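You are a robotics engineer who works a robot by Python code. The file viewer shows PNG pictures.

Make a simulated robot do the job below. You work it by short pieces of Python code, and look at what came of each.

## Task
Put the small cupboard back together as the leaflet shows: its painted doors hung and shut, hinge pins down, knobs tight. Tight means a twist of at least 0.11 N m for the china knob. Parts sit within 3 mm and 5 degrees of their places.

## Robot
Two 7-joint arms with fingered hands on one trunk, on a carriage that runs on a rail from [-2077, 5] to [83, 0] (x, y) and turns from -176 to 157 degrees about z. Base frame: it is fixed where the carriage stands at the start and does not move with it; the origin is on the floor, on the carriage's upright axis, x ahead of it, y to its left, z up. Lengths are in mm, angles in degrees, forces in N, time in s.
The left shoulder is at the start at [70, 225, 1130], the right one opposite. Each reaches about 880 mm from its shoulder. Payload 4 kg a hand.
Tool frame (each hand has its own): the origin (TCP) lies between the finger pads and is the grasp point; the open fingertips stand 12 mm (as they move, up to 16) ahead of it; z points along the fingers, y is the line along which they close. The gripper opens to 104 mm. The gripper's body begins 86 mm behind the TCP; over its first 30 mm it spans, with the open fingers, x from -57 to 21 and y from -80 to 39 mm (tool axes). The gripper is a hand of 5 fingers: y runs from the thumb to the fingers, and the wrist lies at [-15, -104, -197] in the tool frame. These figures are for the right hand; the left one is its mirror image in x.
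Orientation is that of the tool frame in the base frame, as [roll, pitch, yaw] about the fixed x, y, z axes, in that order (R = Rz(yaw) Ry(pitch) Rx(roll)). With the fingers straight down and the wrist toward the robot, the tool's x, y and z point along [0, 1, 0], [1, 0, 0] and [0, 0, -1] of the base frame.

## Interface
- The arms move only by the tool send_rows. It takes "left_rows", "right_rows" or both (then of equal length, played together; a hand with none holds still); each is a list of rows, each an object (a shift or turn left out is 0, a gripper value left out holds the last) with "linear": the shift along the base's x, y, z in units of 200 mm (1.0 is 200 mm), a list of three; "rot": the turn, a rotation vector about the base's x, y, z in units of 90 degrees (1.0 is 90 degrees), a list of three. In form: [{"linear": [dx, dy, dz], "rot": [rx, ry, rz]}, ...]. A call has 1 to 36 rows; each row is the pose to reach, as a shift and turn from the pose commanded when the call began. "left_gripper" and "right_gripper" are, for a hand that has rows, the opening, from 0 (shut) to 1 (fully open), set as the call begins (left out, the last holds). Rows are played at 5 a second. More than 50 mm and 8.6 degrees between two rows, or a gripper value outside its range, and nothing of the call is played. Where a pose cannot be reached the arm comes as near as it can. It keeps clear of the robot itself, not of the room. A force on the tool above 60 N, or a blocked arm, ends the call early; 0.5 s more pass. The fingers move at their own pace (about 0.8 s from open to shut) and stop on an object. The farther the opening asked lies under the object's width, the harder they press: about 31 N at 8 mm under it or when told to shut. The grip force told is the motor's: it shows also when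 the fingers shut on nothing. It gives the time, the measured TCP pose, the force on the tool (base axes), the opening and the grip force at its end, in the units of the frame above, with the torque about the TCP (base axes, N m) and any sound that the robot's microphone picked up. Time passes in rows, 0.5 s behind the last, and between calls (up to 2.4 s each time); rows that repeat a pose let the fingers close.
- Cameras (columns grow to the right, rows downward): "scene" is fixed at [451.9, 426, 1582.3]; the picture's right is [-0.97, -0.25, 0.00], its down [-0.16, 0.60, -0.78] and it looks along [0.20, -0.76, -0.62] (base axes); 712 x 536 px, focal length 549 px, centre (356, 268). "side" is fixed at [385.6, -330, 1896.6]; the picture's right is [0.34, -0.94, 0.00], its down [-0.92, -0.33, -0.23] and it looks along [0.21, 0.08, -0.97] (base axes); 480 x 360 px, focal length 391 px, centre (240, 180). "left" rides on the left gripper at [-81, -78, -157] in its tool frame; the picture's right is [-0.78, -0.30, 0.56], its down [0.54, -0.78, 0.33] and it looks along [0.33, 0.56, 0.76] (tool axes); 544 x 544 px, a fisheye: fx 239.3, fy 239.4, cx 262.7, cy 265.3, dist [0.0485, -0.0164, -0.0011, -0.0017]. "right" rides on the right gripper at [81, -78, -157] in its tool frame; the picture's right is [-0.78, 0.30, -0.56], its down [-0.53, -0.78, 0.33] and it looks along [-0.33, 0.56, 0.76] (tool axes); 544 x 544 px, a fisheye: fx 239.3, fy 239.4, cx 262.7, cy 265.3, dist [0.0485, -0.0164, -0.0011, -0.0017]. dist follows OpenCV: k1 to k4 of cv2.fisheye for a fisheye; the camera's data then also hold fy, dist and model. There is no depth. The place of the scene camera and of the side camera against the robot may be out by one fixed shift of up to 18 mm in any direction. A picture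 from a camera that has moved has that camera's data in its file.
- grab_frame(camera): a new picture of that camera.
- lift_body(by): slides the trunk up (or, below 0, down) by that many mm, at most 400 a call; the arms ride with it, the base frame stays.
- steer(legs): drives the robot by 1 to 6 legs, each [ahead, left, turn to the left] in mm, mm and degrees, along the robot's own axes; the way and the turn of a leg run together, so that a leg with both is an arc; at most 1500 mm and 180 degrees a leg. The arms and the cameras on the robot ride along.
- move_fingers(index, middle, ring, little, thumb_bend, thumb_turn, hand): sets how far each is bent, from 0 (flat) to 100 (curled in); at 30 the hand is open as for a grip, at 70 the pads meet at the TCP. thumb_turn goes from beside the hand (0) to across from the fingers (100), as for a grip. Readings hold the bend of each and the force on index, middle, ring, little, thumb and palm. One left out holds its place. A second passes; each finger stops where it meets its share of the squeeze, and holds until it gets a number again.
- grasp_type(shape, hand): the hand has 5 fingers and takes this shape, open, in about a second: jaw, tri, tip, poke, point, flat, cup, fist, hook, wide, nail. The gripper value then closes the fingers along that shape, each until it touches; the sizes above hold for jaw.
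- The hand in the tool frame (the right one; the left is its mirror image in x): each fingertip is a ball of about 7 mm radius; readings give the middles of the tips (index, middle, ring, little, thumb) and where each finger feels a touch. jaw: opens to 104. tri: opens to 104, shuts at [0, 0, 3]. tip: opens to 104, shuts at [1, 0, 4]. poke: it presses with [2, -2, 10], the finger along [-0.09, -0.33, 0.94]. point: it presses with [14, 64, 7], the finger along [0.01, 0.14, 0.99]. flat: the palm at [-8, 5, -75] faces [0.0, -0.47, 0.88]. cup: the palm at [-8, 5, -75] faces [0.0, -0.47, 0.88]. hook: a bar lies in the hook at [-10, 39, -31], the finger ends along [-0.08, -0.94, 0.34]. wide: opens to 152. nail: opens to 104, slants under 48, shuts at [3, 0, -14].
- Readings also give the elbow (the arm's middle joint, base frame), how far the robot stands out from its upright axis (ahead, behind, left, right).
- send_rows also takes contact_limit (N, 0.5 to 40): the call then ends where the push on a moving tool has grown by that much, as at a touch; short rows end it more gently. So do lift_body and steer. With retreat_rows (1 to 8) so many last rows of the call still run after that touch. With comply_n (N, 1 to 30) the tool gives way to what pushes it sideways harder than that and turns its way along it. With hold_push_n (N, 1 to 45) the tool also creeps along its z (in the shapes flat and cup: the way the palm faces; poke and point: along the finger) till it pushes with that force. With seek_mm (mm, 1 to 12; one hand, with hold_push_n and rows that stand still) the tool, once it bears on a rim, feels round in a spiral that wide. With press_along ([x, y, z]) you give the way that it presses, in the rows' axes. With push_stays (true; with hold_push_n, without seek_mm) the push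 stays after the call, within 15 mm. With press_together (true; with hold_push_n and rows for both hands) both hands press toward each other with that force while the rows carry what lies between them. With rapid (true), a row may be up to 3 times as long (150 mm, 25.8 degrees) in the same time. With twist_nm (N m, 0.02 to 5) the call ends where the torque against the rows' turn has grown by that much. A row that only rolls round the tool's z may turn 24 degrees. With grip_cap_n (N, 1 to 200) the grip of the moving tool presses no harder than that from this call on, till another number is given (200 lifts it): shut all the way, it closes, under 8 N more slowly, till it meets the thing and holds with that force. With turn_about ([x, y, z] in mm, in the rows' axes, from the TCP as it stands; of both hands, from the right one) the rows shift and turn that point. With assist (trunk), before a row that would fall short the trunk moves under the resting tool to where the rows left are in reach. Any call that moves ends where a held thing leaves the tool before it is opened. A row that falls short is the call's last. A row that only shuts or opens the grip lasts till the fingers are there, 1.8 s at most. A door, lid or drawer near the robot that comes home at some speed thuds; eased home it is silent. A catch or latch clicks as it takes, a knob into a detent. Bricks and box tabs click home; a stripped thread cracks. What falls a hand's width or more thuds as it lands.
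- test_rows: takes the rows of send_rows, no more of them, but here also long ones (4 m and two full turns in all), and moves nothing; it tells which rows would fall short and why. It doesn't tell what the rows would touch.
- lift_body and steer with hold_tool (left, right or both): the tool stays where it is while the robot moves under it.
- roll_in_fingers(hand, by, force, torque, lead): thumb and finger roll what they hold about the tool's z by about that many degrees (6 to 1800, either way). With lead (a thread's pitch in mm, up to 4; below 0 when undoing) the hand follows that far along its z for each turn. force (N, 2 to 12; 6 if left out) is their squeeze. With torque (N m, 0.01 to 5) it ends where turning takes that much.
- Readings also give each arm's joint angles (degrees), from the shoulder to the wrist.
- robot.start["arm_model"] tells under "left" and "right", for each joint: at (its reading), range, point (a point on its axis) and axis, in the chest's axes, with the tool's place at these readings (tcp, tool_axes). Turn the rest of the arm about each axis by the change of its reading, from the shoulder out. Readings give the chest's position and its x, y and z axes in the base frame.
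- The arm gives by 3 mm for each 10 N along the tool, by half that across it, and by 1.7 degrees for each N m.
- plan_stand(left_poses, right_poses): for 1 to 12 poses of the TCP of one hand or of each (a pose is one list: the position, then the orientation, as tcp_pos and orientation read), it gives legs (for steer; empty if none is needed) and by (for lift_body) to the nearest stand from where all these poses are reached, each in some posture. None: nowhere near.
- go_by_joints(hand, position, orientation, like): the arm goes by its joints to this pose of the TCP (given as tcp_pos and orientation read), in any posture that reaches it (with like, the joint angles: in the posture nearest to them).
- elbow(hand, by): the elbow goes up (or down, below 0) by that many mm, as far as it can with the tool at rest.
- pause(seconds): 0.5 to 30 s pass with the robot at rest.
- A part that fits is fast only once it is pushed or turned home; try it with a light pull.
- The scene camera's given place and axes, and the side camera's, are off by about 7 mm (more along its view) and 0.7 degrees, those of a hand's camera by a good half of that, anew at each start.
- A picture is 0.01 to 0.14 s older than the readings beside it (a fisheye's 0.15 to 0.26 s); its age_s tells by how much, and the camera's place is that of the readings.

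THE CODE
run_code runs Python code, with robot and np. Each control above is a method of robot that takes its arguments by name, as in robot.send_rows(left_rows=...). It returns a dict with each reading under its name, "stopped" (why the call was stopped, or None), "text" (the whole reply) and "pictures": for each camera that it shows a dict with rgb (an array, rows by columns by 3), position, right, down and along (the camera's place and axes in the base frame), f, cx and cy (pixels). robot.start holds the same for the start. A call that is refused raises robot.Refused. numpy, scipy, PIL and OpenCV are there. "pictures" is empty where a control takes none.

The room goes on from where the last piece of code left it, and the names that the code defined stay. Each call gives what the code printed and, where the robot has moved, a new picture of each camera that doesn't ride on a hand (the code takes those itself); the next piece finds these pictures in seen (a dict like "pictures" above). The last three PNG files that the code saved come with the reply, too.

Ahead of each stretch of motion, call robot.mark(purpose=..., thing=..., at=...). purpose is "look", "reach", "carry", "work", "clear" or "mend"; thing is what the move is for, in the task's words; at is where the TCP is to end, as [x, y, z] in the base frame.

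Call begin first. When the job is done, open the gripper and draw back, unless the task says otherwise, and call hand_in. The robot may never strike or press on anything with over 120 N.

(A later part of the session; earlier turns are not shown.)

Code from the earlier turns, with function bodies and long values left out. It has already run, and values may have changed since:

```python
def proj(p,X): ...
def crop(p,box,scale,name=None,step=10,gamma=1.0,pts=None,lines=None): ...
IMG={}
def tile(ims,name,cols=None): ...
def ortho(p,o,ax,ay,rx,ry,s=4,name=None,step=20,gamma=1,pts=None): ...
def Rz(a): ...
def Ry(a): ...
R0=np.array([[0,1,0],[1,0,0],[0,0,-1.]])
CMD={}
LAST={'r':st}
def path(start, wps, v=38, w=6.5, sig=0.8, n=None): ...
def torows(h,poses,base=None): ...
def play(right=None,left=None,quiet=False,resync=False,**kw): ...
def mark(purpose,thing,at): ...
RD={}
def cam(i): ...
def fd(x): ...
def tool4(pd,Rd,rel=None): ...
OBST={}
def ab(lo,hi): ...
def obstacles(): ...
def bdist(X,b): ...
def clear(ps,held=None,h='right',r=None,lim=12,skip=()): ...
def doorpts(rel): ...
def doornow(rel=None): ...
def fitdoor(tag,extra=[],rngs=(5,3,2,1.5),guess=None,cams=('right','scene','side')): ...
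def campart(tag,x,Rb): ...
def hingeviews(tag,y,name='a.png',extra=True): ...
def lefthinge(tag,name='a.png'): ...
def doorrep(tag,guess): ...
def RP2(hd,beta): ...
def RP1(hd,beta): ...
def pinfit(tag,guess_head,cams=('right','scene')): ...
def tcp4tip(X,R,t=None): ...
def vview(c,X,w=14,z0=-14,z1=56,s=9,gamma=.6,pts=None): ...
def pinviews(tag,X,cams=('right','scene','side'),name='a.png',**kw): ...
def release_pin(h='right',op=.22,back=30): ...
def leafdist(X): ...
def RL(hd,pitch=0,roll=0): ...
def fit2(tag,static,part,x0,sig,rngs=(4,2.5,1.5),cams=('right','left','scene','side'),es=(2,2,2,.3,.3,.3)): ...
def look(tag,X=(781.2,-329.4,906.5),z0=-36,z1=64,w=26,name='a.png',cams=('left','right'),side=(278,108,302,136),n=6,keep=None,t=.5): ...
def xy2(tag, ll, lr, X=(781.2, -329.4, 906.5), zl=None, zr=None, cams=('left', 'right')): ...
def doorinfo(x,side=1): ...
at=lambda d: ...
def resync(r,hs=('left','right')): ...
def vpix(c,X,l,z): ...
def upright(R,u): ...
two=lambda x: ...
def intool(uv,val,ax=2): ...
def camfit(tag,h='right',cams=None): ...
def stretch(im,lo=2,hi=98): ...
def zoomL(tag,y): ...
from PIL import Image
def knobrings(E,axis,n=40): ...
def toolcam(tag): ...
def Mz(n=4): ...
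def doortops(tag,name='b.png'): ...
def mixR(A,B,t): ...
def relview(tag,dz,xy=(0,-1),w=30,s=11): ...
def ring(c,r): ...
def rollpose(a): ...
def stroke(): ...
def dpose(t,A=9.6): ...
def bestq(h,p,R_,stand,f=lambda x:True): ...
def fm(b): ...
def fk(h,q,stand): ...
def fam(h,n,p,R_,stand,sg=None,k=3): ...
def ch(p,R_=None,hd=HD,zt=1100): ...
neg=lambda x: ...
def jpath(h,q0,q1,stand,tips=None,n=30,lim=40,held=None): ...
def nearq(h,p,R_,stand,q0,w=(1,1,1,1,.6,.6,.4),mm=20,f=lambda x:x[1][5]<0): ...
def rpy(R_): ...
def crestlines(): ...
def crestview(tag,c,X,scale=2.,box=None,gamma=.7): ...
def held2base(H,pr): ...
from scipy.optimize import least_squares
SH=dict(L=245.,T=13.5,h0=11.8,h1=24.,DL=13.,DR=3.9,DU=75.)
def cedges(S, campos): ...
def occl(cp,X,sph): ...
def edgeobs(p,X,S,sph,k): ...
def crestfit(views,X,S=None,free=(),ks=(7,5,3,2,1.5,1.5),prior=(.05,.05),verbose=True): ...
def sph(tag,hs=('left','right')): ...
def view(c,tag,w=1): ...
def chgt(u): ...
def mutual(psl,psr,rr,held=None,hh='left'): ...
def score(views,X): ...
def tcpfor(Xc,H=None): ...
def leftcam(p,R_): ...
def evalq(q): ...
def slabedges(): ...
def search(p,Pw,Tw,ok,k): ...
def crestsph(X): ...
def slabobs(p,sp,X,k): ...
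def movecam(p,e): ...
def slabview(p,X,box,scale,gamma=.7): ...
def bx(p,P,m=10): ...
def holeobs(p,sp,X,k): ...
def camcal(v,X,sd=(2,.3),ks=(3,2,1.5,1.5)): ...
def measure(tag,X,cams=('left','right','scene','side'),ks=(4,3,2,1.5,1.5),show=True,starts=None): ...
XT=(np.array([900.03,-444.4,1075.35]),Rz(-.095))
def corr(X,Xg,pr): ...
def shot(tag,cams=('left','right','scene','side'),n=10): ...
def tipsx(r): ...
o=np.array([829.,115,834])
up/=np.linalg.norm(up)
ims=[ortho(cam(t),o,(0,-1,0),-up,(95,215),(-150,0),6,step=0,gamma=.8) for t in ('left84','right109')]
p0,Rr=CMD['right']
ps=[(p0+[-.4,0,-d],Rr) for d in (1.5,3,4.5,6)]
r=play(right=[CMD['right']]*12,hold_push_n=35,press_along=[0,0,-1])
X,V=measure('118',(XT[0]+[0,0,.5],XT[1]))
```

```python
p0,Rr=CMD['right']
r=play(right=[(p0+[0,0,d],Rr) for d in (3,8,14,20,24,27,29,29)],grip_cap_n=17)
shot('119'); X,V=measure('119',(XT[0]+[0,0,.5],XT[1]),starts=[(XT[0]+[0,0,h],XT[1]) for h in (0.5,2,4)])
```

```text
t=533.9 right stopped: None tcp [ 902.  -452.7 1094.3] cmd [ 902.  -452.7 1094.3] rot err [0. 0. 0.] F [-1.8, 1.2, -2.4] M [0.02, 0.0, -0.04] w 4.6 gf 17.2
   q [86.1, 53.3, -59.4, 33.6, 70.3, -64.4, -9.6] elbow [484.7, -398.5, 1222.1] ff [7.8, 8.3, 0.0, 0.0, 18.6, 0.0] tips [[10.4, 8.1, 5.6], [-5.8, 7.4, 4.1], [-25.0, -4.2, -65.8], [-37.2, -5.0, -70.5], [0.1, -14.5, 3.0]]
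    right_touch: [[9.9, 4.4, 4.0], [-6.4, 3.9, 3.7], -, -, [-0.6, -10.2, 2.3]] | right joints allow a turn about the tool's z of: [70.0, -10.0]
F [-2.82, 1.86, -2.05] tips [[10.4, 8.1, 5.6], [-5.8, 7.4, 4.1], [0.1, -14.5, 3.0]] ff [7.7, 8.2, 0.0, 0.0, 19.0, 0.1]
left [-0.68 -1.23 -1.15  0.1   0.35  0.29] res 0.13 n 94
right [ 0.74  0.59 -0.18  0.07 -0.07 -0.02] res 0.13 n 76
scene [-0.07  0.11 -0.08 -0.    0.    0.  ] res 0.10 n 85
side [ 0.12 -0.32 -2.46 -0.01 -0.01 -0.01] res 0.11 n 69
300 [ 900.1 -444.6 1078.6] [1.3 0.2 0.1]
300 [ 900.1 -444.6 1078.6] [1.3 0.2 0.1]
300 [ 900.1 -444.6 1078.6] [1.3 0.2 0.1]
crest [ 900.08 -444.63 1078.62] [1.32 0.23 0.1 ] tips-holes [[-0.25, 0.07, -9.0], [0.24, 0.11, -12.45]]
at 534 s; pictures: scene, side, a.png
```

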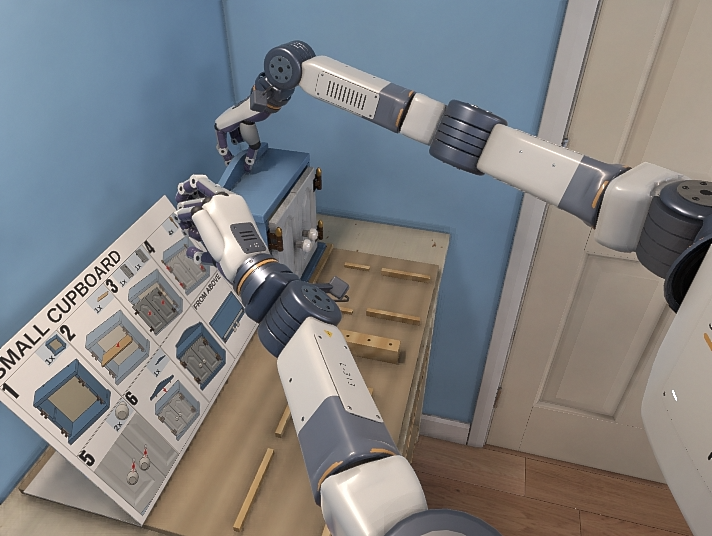

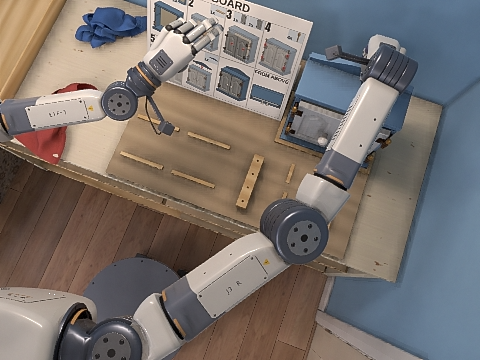

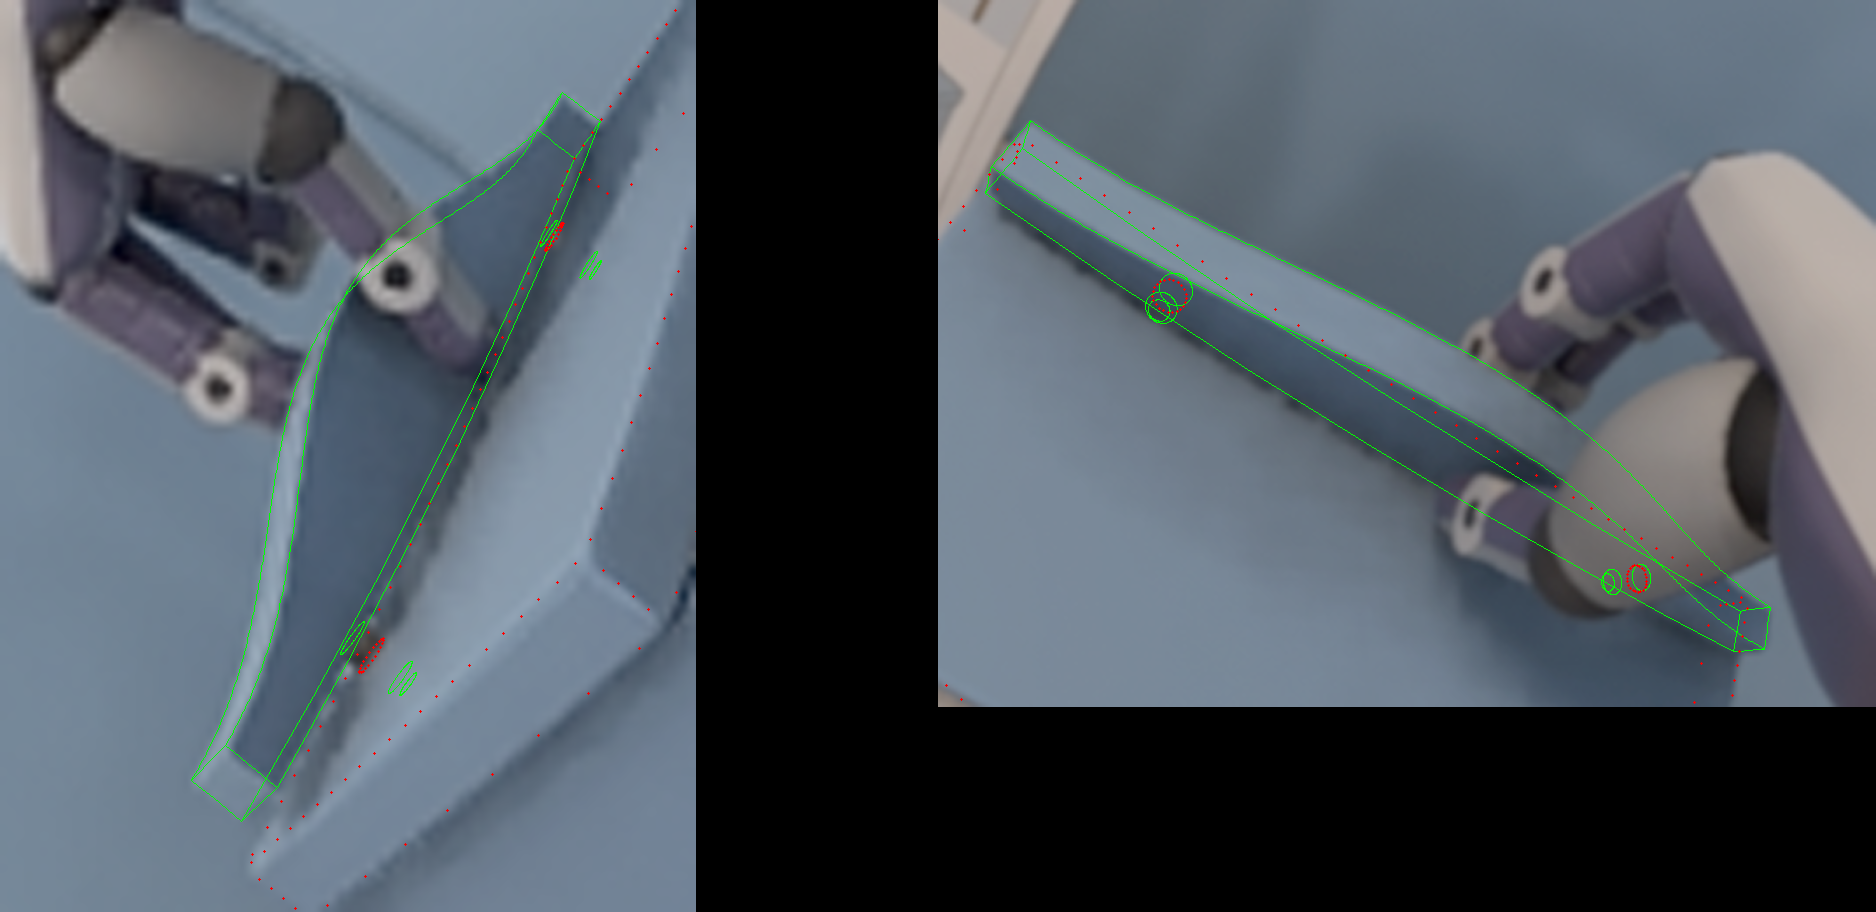

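```python
p0,Rr=CMD['right']
ps=[(p0+np.array([-.7,.5,0])*min(1,d/3)+[0,0,-d],Rr) for d in (1.5,3.5,5.5,7.5,9,10,10)]
r=play(right=ps,grip_cap_n=11)
shot('120'); X,V=measure('120',(XT[0]+[0,0,.5],XT[1]),starts=[(XT[0]+[0,0,h],XT[1]) for h in (0.5,2)])
```

```text
t=535.9 right stopped: None tcp [ 900.4 -451.4 1091. ] cmd [ 901.3 -452.2 1084.3] rot err [ 0.1 -0.7  0. ] F [-0.5, -1.1, 9.8] M [-0.01, 0.07, -0.02] w 6.2 gf 11.0
   q [85.1, 53.8, -59.0, 34.6, 70.5, -63.6, -9.1] elbow [481.1, -403.1, 1219.6] ff [5.9, 7.3, 0.1, 0.1, 15.3, 0.0] tips [[9.3, 9.9, 4.0], [-8.0, 9.7, 4.1], [-25.0, -4.2, -65.8], [-37.2, -5.0, -70.5], [0.1, -14.5, 3.0]]
    right_touch: [[9.3, 4.0, 4.0], [-7.8, 4.1, 3.8], -, -, [0.1, -10.9, 3.3]] | right joints allow a turn about the tool's z of: [70.0, -10.0]
F [-0.42, -0.4, 9.53] tips [[9.3, 9.9, 4.0], [-8.0, 9.7, 4.1], [0.1, -14.5, 3.0]] ff [6.2, 7.3, 0.0, 0.0, 15.0, 0.1]
left [-0.75 -0.6  -0.48  0.04  0.36  0.58] res 0.13 n 95
right [ 1.77  0.89 -0.64  0.12 -0.03 -0.01] res 0.14 n 76
scene [-0.04  0.11 -0.06 -0.    0.    0.  ] res 0.12 n 85
side [ 0.1  -0.32 -2.36 -0.01 -0.   -0.02] res 0.11 n 71
289 [ 900.  -444.3 1075.9] [-0.  -1.3  0.1]
289 [ 900.  -444.3 1075.9] [-0.  -1.3  0.1]
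crest [ 900.04 -444.28 1075.95] [-0.04 -1.28  0.1 ] tips-holes [[0.07, 0.11, -13.45], [0.58, 0.11, -13.35]]
at 536 s; pictures: scene, side, a.png
```

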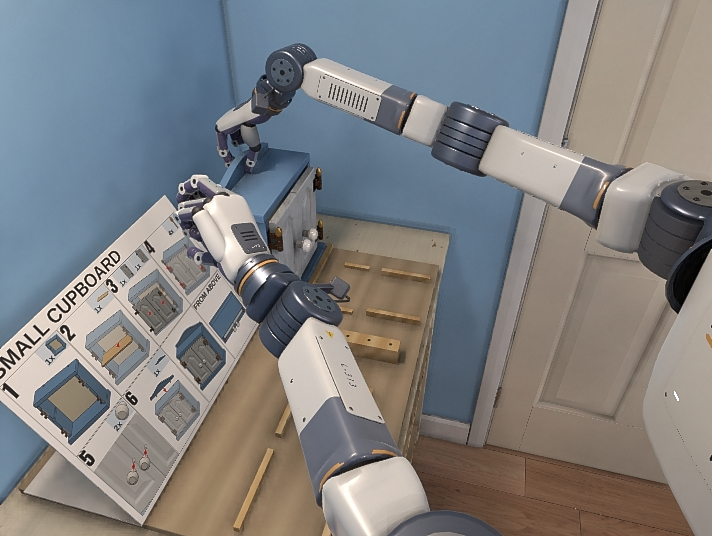

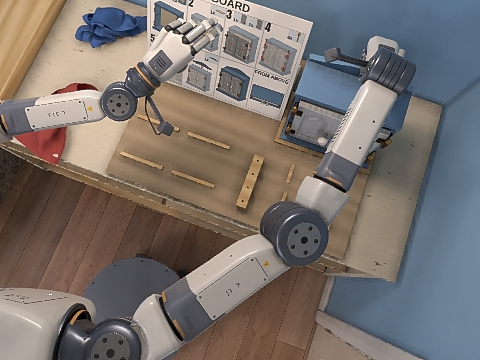

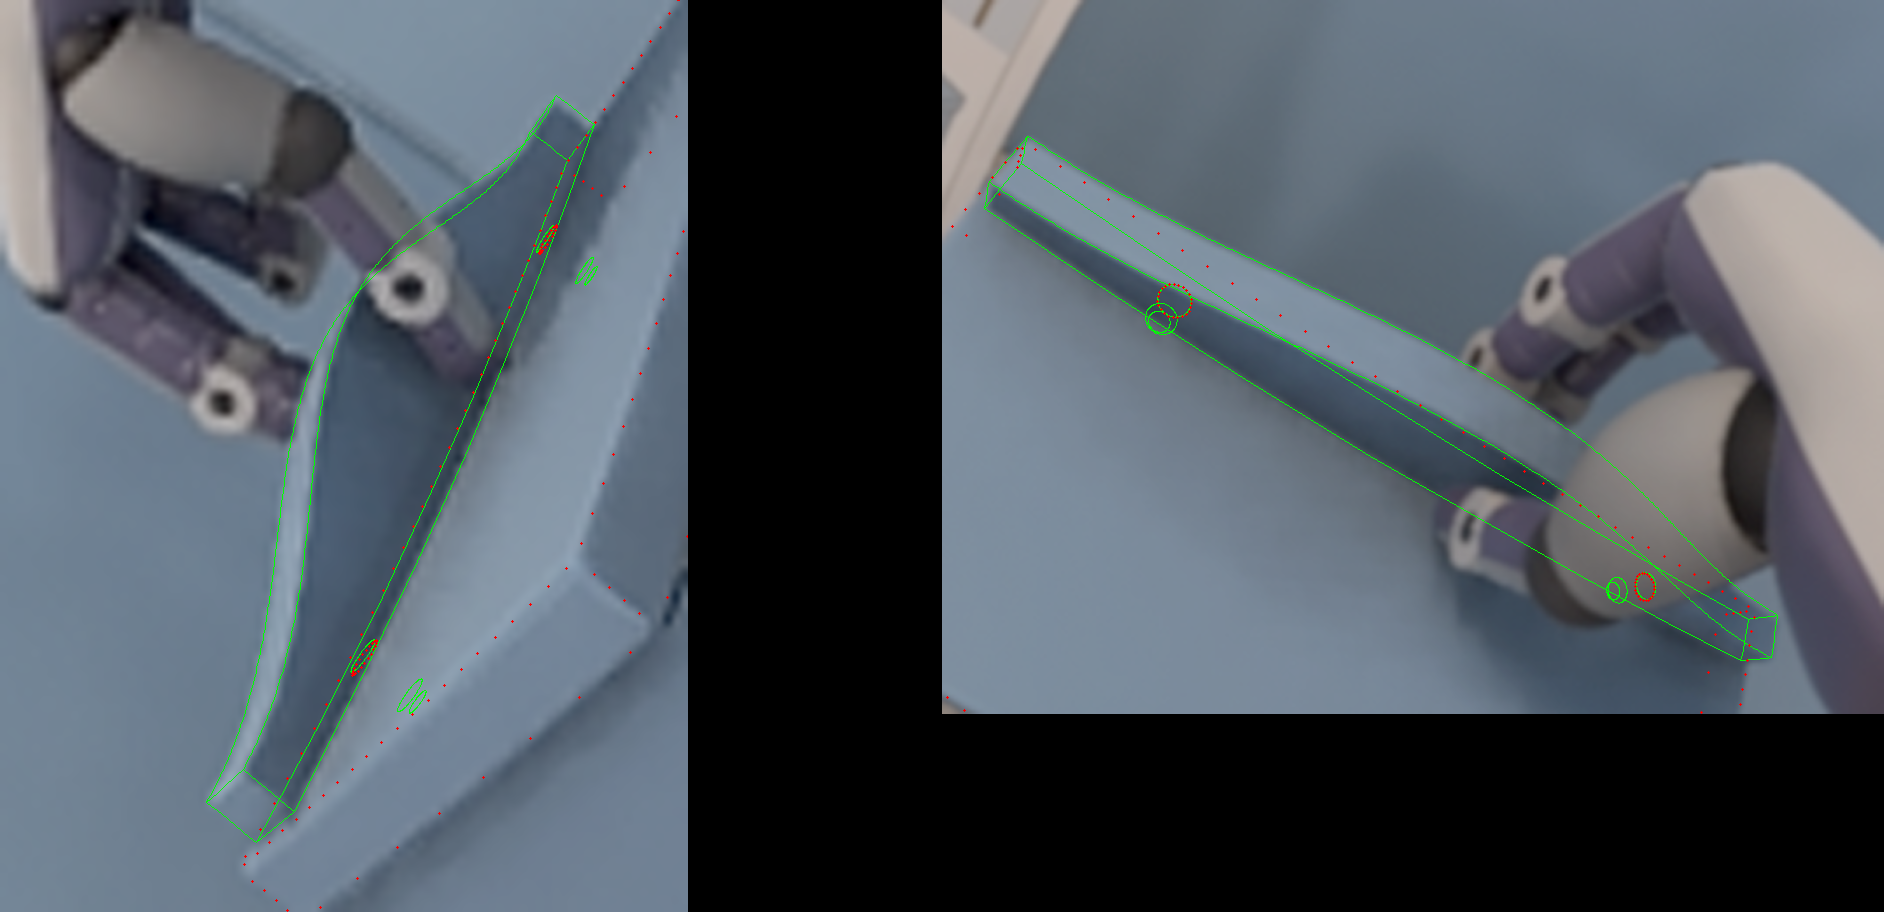

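```python
p0,Rr=CMD['right']; pl0,Rl0=CMD['left']
mark('clear','crest',(610,-290,1230))
r=play(right=[(p0+[0,0,3],Rr),(p0+[0,0,6],Rr)],quiet=True); print(r['right_ft_force'])
p0,Rr=CMD['right']
psr=[CMD['right']]*2+path(CMD['right'],[(p0+[0,0,22],Rr,9),(p0+[-8,4,52],Rr,18),((600,-290,1205),Rz(12)@R0,36)],sig=.7)
psl=[CMD['left']]*4+path(CMD['left'],[((600,130,1130),Rz(25)@Ry(22)@Rl0,30,5)],sig=1.)
N=max(len(psl),len(psr)); psr=psr+[psr[-1]]*(N-len(psr)); psl=psl+[psl[-1]]*(N-len(psl))
OBST['crest']=ab((893,-566,1075),(907,-322,1112))
rr=dict(RD['120']); rr['right_fingertips']=RD['107']['right_fingertips']
print(N,mutual(psl,psr,rr)); clear(psr[3:],r=rr,lim=20); clear(psl,h='left',r=rr,lim=60)
t=robot.test_rows(left_rows=torows('left',psl),right_rows=torows('right',psr)); print(t['text'][:200])
if t['text'].startswith('every'):
    r=play(left=psl,right=psr,right_gripper=.55,left_gripper=1)
    shot('121'); doortops('121','c.png')
```

```text
[-1.7, -0.6, 2.3]
18 [(198, 0), (198, 0), (198, 0), (200, 0), (208, 0), (223, 0), (243, 0), (256, 0), (266, 0), (275, 0), (286, 0), (298, 0), (307, 0), (316, 0), (325, 0), (322, 0), (318, 0), (317, 0)]
15 rows; near: {('hand', 'cup0'): (13.3, 0, 83), ('hand', 'crest'): (11.1, 0, 81)}
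18 rows; near: {}
every row is in reach
left fingertips at the last pose, as now bent (base frame): [[624.0, 114.0, 1151.0], [626.0, 130.0, 1155.0], [556.0, 154.0, 1166.0], [552.0, 165.0, 1171.0], [580.0, 137.0, 1102.0
t=542.8 right stopped: None tcp [ 601.1 -289.6 1204.4] cmd [ 600. -290. 1205.] rot err [ 0.  -0.7 -0.4] F [0.1, 0.2, -0.1] M [0.02, 0.0, -0.01] w 56.7 gf 0.1
   q [85.4, 90.3, -50.7, 120.6, 87.1, -88.4, 32.8] elbow [308.9, -526.6, 1237.5] ff [0.1, 0.0, 0.0, 0.1, 0.1, 0.0] tips [[9.0, 35.9, 3.7], [-9.4, 35.7, 3.5], [-24.1, -7.0, -54.6], [-35.4, -8.3, -60.5], [0.0, -35.8, 3.0]]
    left joints allow a turn about the tool's z of: [90.0, -80.0] | right joints allow a turn about the tool's z of: [40.0, -110.0]
t=542.8 left stopped: None tcp [ 601.7  129.5 1130.6] cmd [ 600.  130. 1130.] rot err [-0.1 -0.3  0.1] F [0.1, -0.2, -0.6] M [0.01, -0.01, 0.0] w 101.0 gf 0.0
   q [85.2, 33.9, -94.3, 132.3, -3.7, -77.9, 81.4] elbow [333.3, 477.9, 1199.3] ff [0.1, 0.1, 0.0, 0.0, 0.0, 0.0] tips [[-8.1, 57.8, 2.7], [8.1, 59.0, 3.4], [26.0, -7.3, -56.5], [36.0, -7.5, -63.0], [0.3, -59.5, 2.4]]
    left joints allow a turn about the tool's z of: [90.0, -80.0] | right joints allow a turn about the tool's z of: [40.0, -110.0]
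F [0.14, 0.05, 0.16] tips [[9.0, 35.9, 3.7], [-9.4, 35.7, 3.5], [0.0, -35.8, 3.0]] ff [0.1, 0.0, 0.0, 0.0, 0.1, 0.0]
at 543 s; pictures: scene, side, c.png
```

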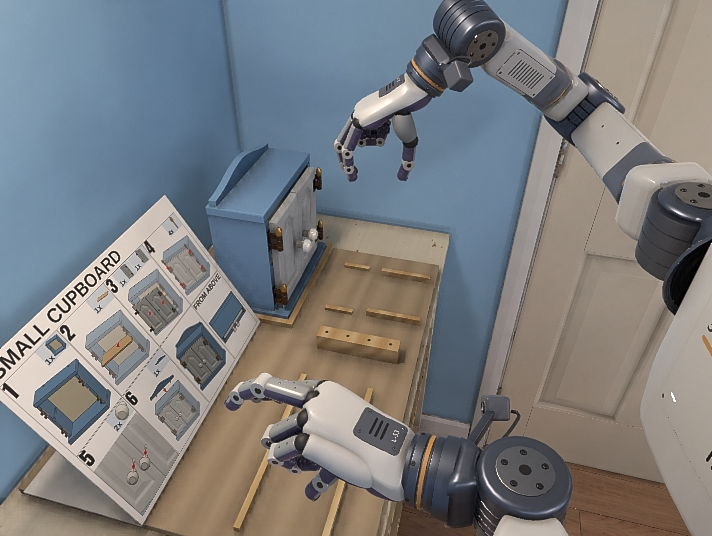

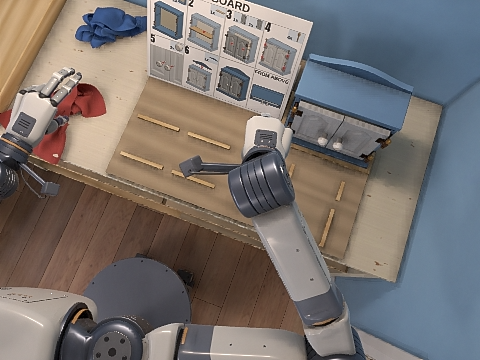

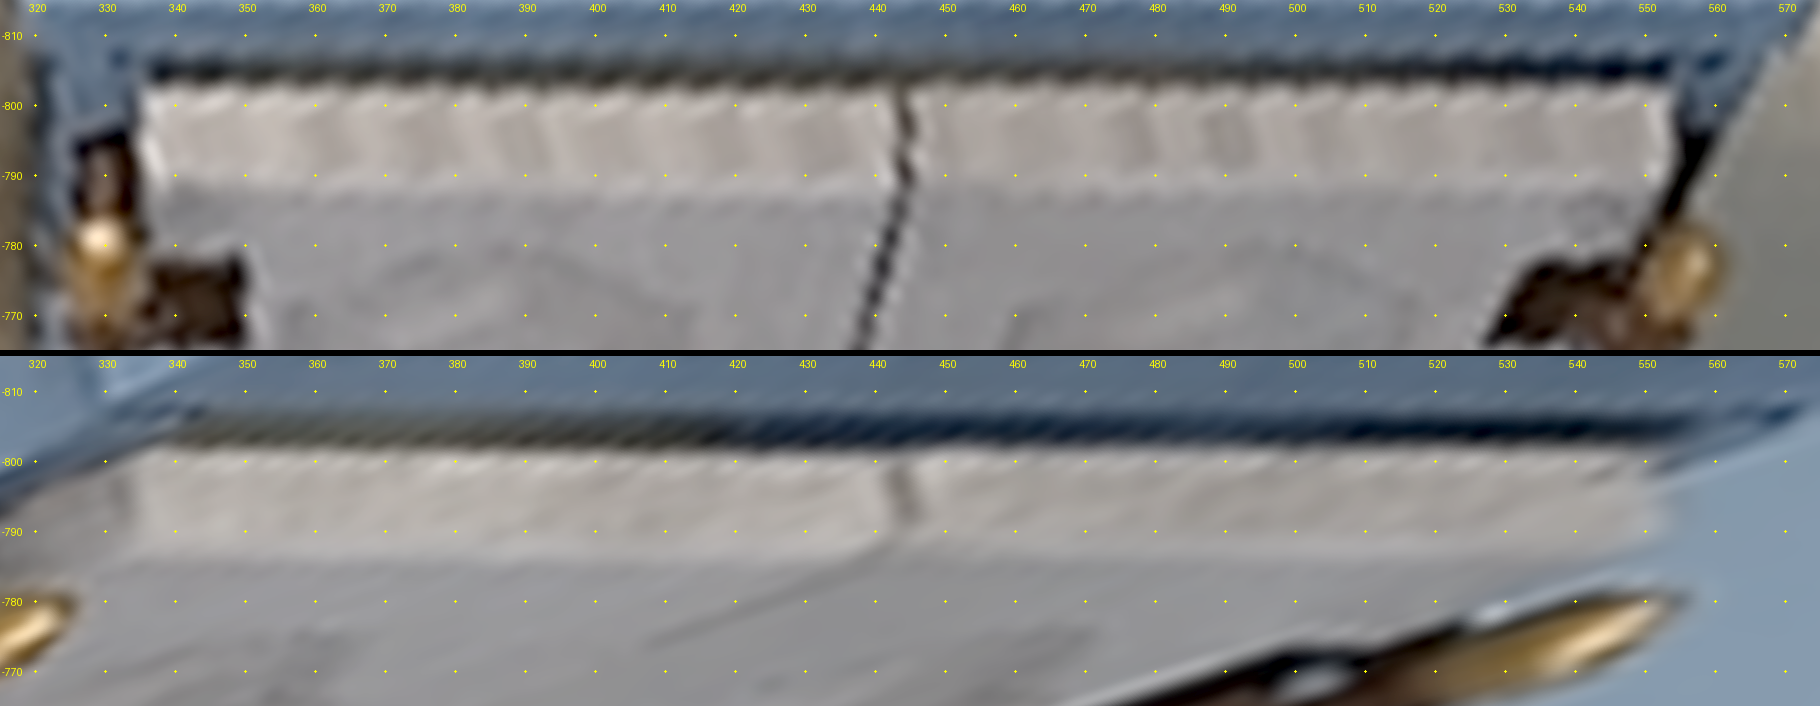

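```python
X,V=measure('121',(XT[0]+[0,0,.5],XT[1]),cams=('scene','side','right'),show=False)
tags=[k for k in IMG if k.startswith('scene')]; print(tags[-32:])
ims=[]
for tg in ('scene80','scene121'):
    p=cam(tg)
    for P in ((781,-329.4,1032),(781,-329.4,905),(781,-559.7,1032),(781,-559.7,905)):
        u,v=proj(p,np.array([P]))[0].astype(int); ims.append(crop(p,(u-12,v-20,u+12,v+20),10,step=0,gamma=.65))
tile(ims,'a.png')
tile([crop(cam('scene121'),(195,135,345,335),5,step=0,gamma=.75),crop(cam('side121'),(275,45,425,195),6,step=0,gamma=.75)],'b.png')
s0=robot.start['pictures']
im=Image.new('RGB',(712*2,536+360))
im.paste(Image.fromarray(s0['scene']['rgb']),(0,0)); im.paste(Image.fromarray(np.clip(cam('scene121')['rgb'],0,255).astype(np.uint8)),(712,0))
im.paste(Image.fromarray(s0['side']['rgb']),(0,536)); im.paste(Image.fromarray(np.clip(cam('side121')['rgb'],0,255).astype(np.uint8)),(712,536)); im.save('c.png')
```

```text
scene [ 0.01 -0.03  0.07  0.02 -0.01 -0.01] res 0.14 n 116
side [ 0.36 -0.34 -3.63 -0.01 -0.02 -0.02] res 0.10 n 104
right [ 0.17  0.15  0.27  0.04 -0.07  0.09] res 0.35 n 19
n [171, 167, 16] med res 0.16 sd [0.25 0.34 0.32 0.18 0.39 0.13] {}
crest [ 898.45 -443.61 1077.11] [ 0.24 -1.08  0.07] tips-holes [[-1.53, 0.85, -11.93], [-1.09, 0.85, -12.55]]
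['scene87', 'scene88', 'scene90', 'scene91', 'scene92', 'scene93', 'scene94', 'scene95', 'scene96', 'scene97', 'scene98', 'scene99', 'scene100', 'scene101', 'scene102', 'scene103', 'scene106', 'scene107', 'scene108', 'scene109', 'scene110', 'scene111', 'scene112', 'scene113', 'scene114', 'scene115', 'scene116', 'scene117', 'scene118', 'scene119', 'scene120', 'scene121']
at 543 s; pictures: a.png, b.png, c.png
```

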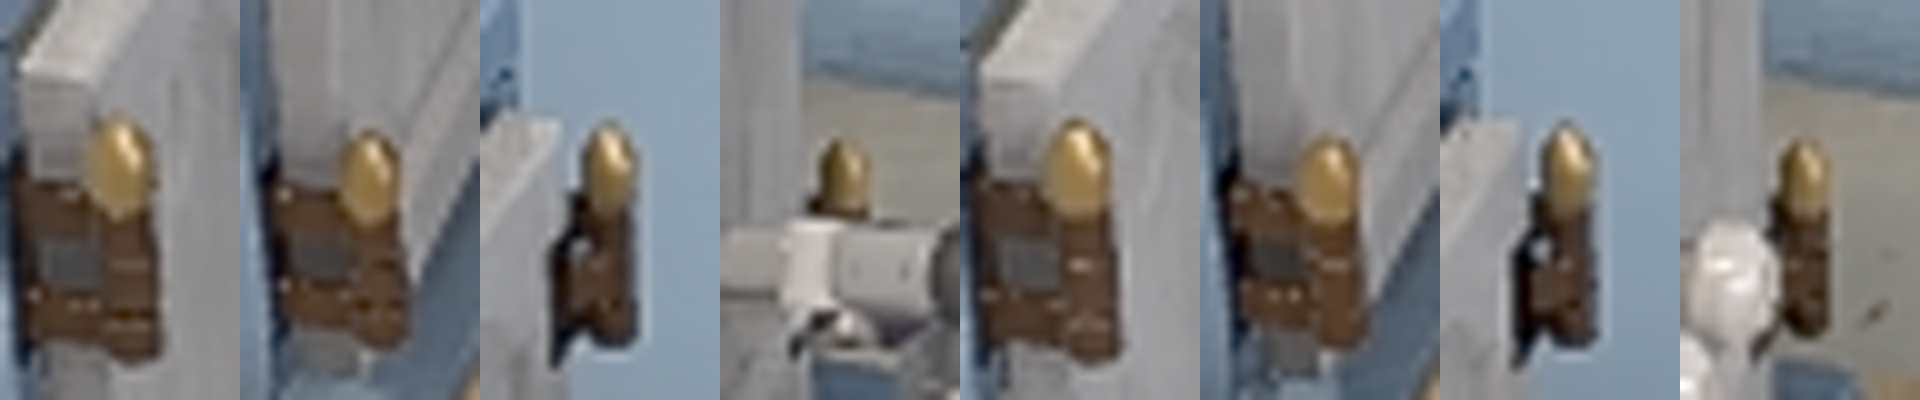

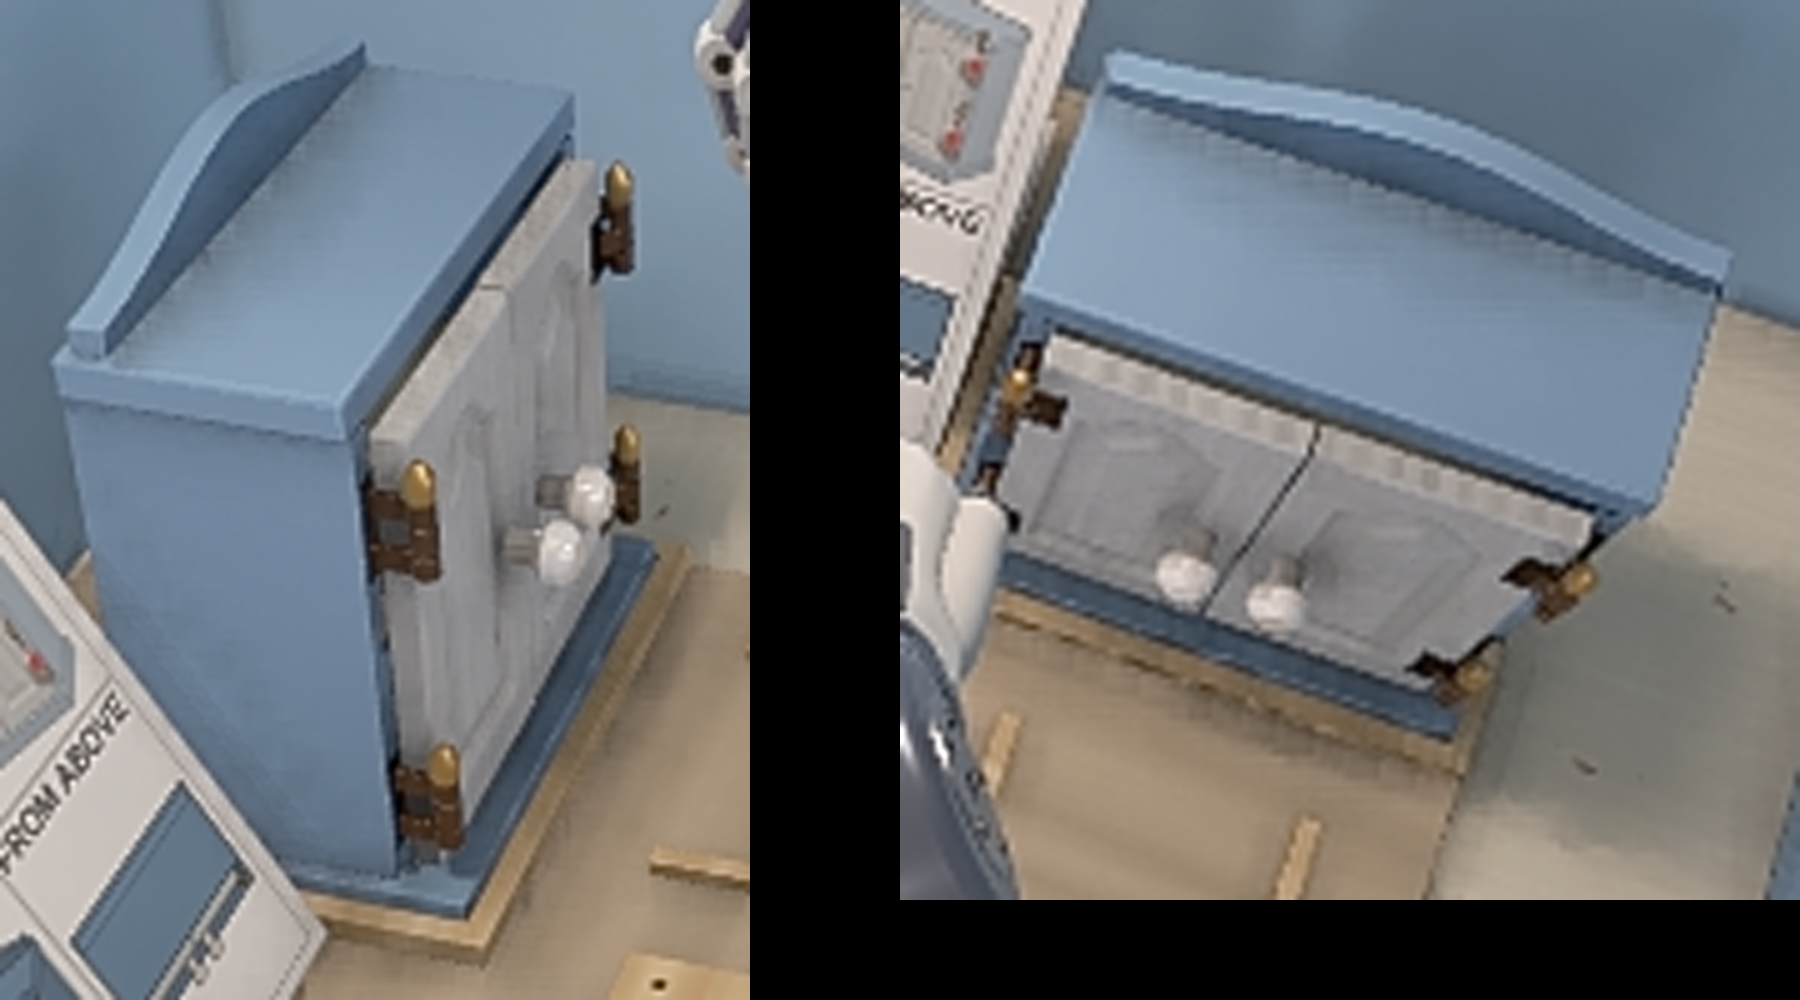

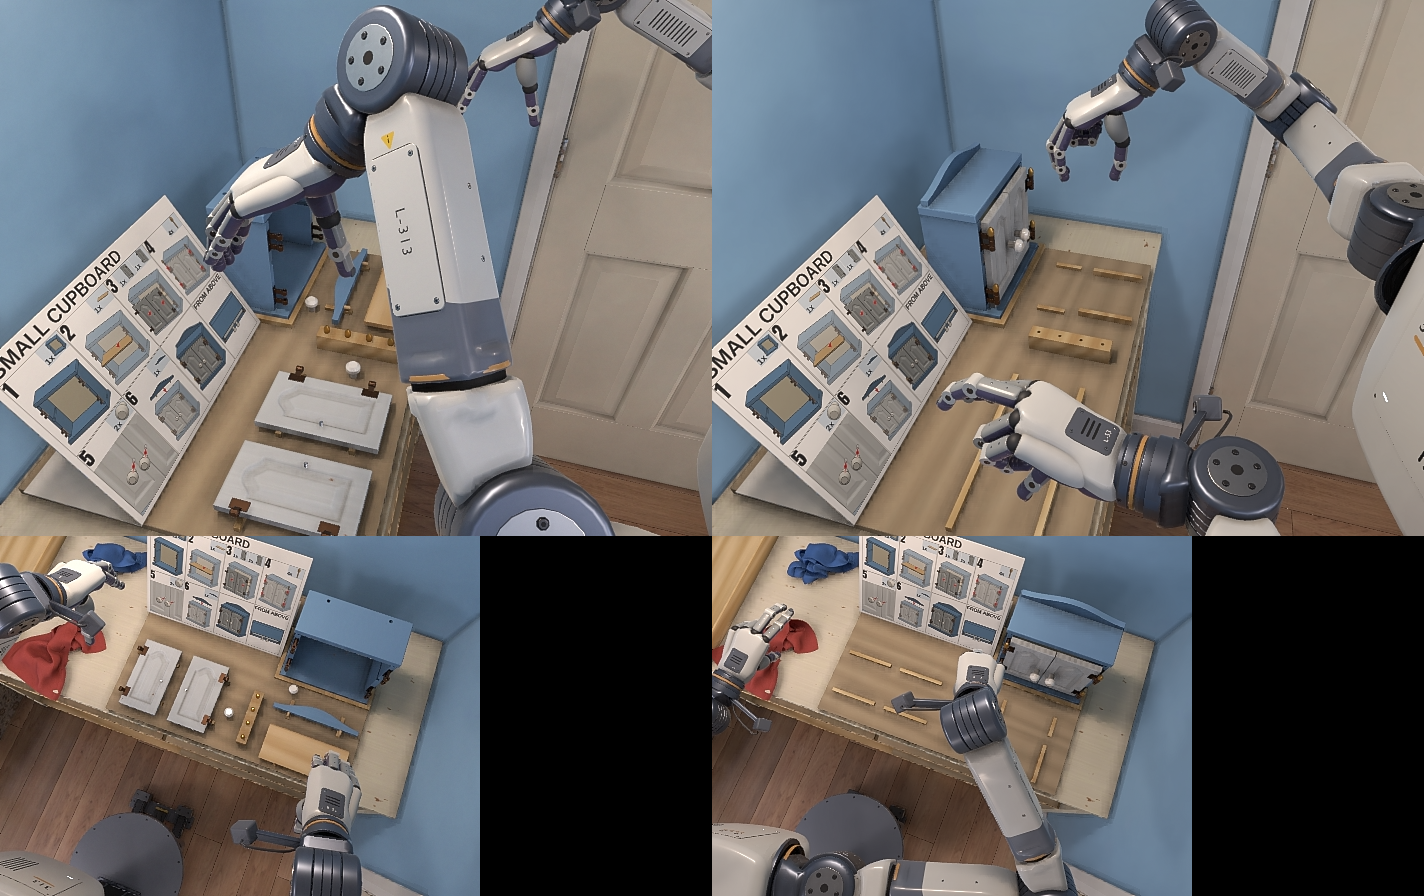

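```python
def zonly(tag,c):
    p,sp,w=view(c,tag,.7); _,sp0,_=view(c,'120',.7); sp=(np.vstack([sp[0],sp0[0]]),np.r_[sp[1],sp0[1]]); z=1.
    for it in range(4):
        Xz=(XT[0]+[0,0,z],XT[1]); idx,uv,n,wt,cp=edgeobs(p,Xz,SH,sp,1.5); P=cedges(SH,cp)[0][idx]; m=P[:,2]>8
        f=lambda x:(((proj(p,P@XT[1].T+XT[0]+[0,0,x[0]])-uv)*n).sum(1)*wt)[m]
        z=least_squares(f,[z],loss='cauchy',f_scale=.3).x[0]
    return round(z,2),int(m.sum())
for tg in ('116','117','120','121'): print(tg,zonly(tg,'scene'),zonly(tg,'side'))
tile([crop(cam('scene'+tg),(240,135,280,165),12,step=0,gamma=.75) for tg in ('117','120','121')],'a.png')
```

```text
116 (np.float64(-0.8), 58) (np.float64(-0.47), 11)
117 (np.float64(1.98), 56) (np.float64(2.54), 11)
120 (np.float64(-0.42), 60) (np.float64(-0.42), 11)
121 (np.float64(-0.19), 59) (np.float64(-0.27), 11)
at 543 s; pictures: a.png
```

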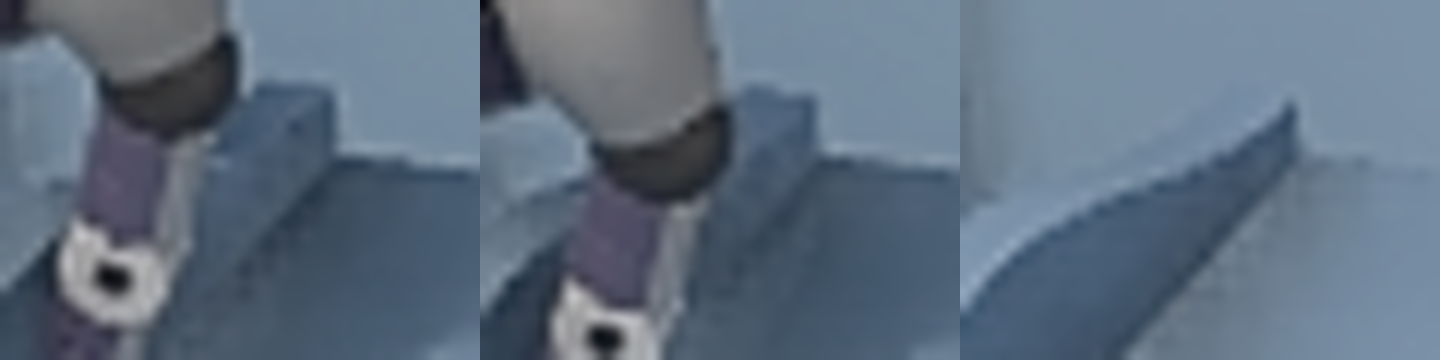

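Request:
hand_in()

```text
Handed in.
```

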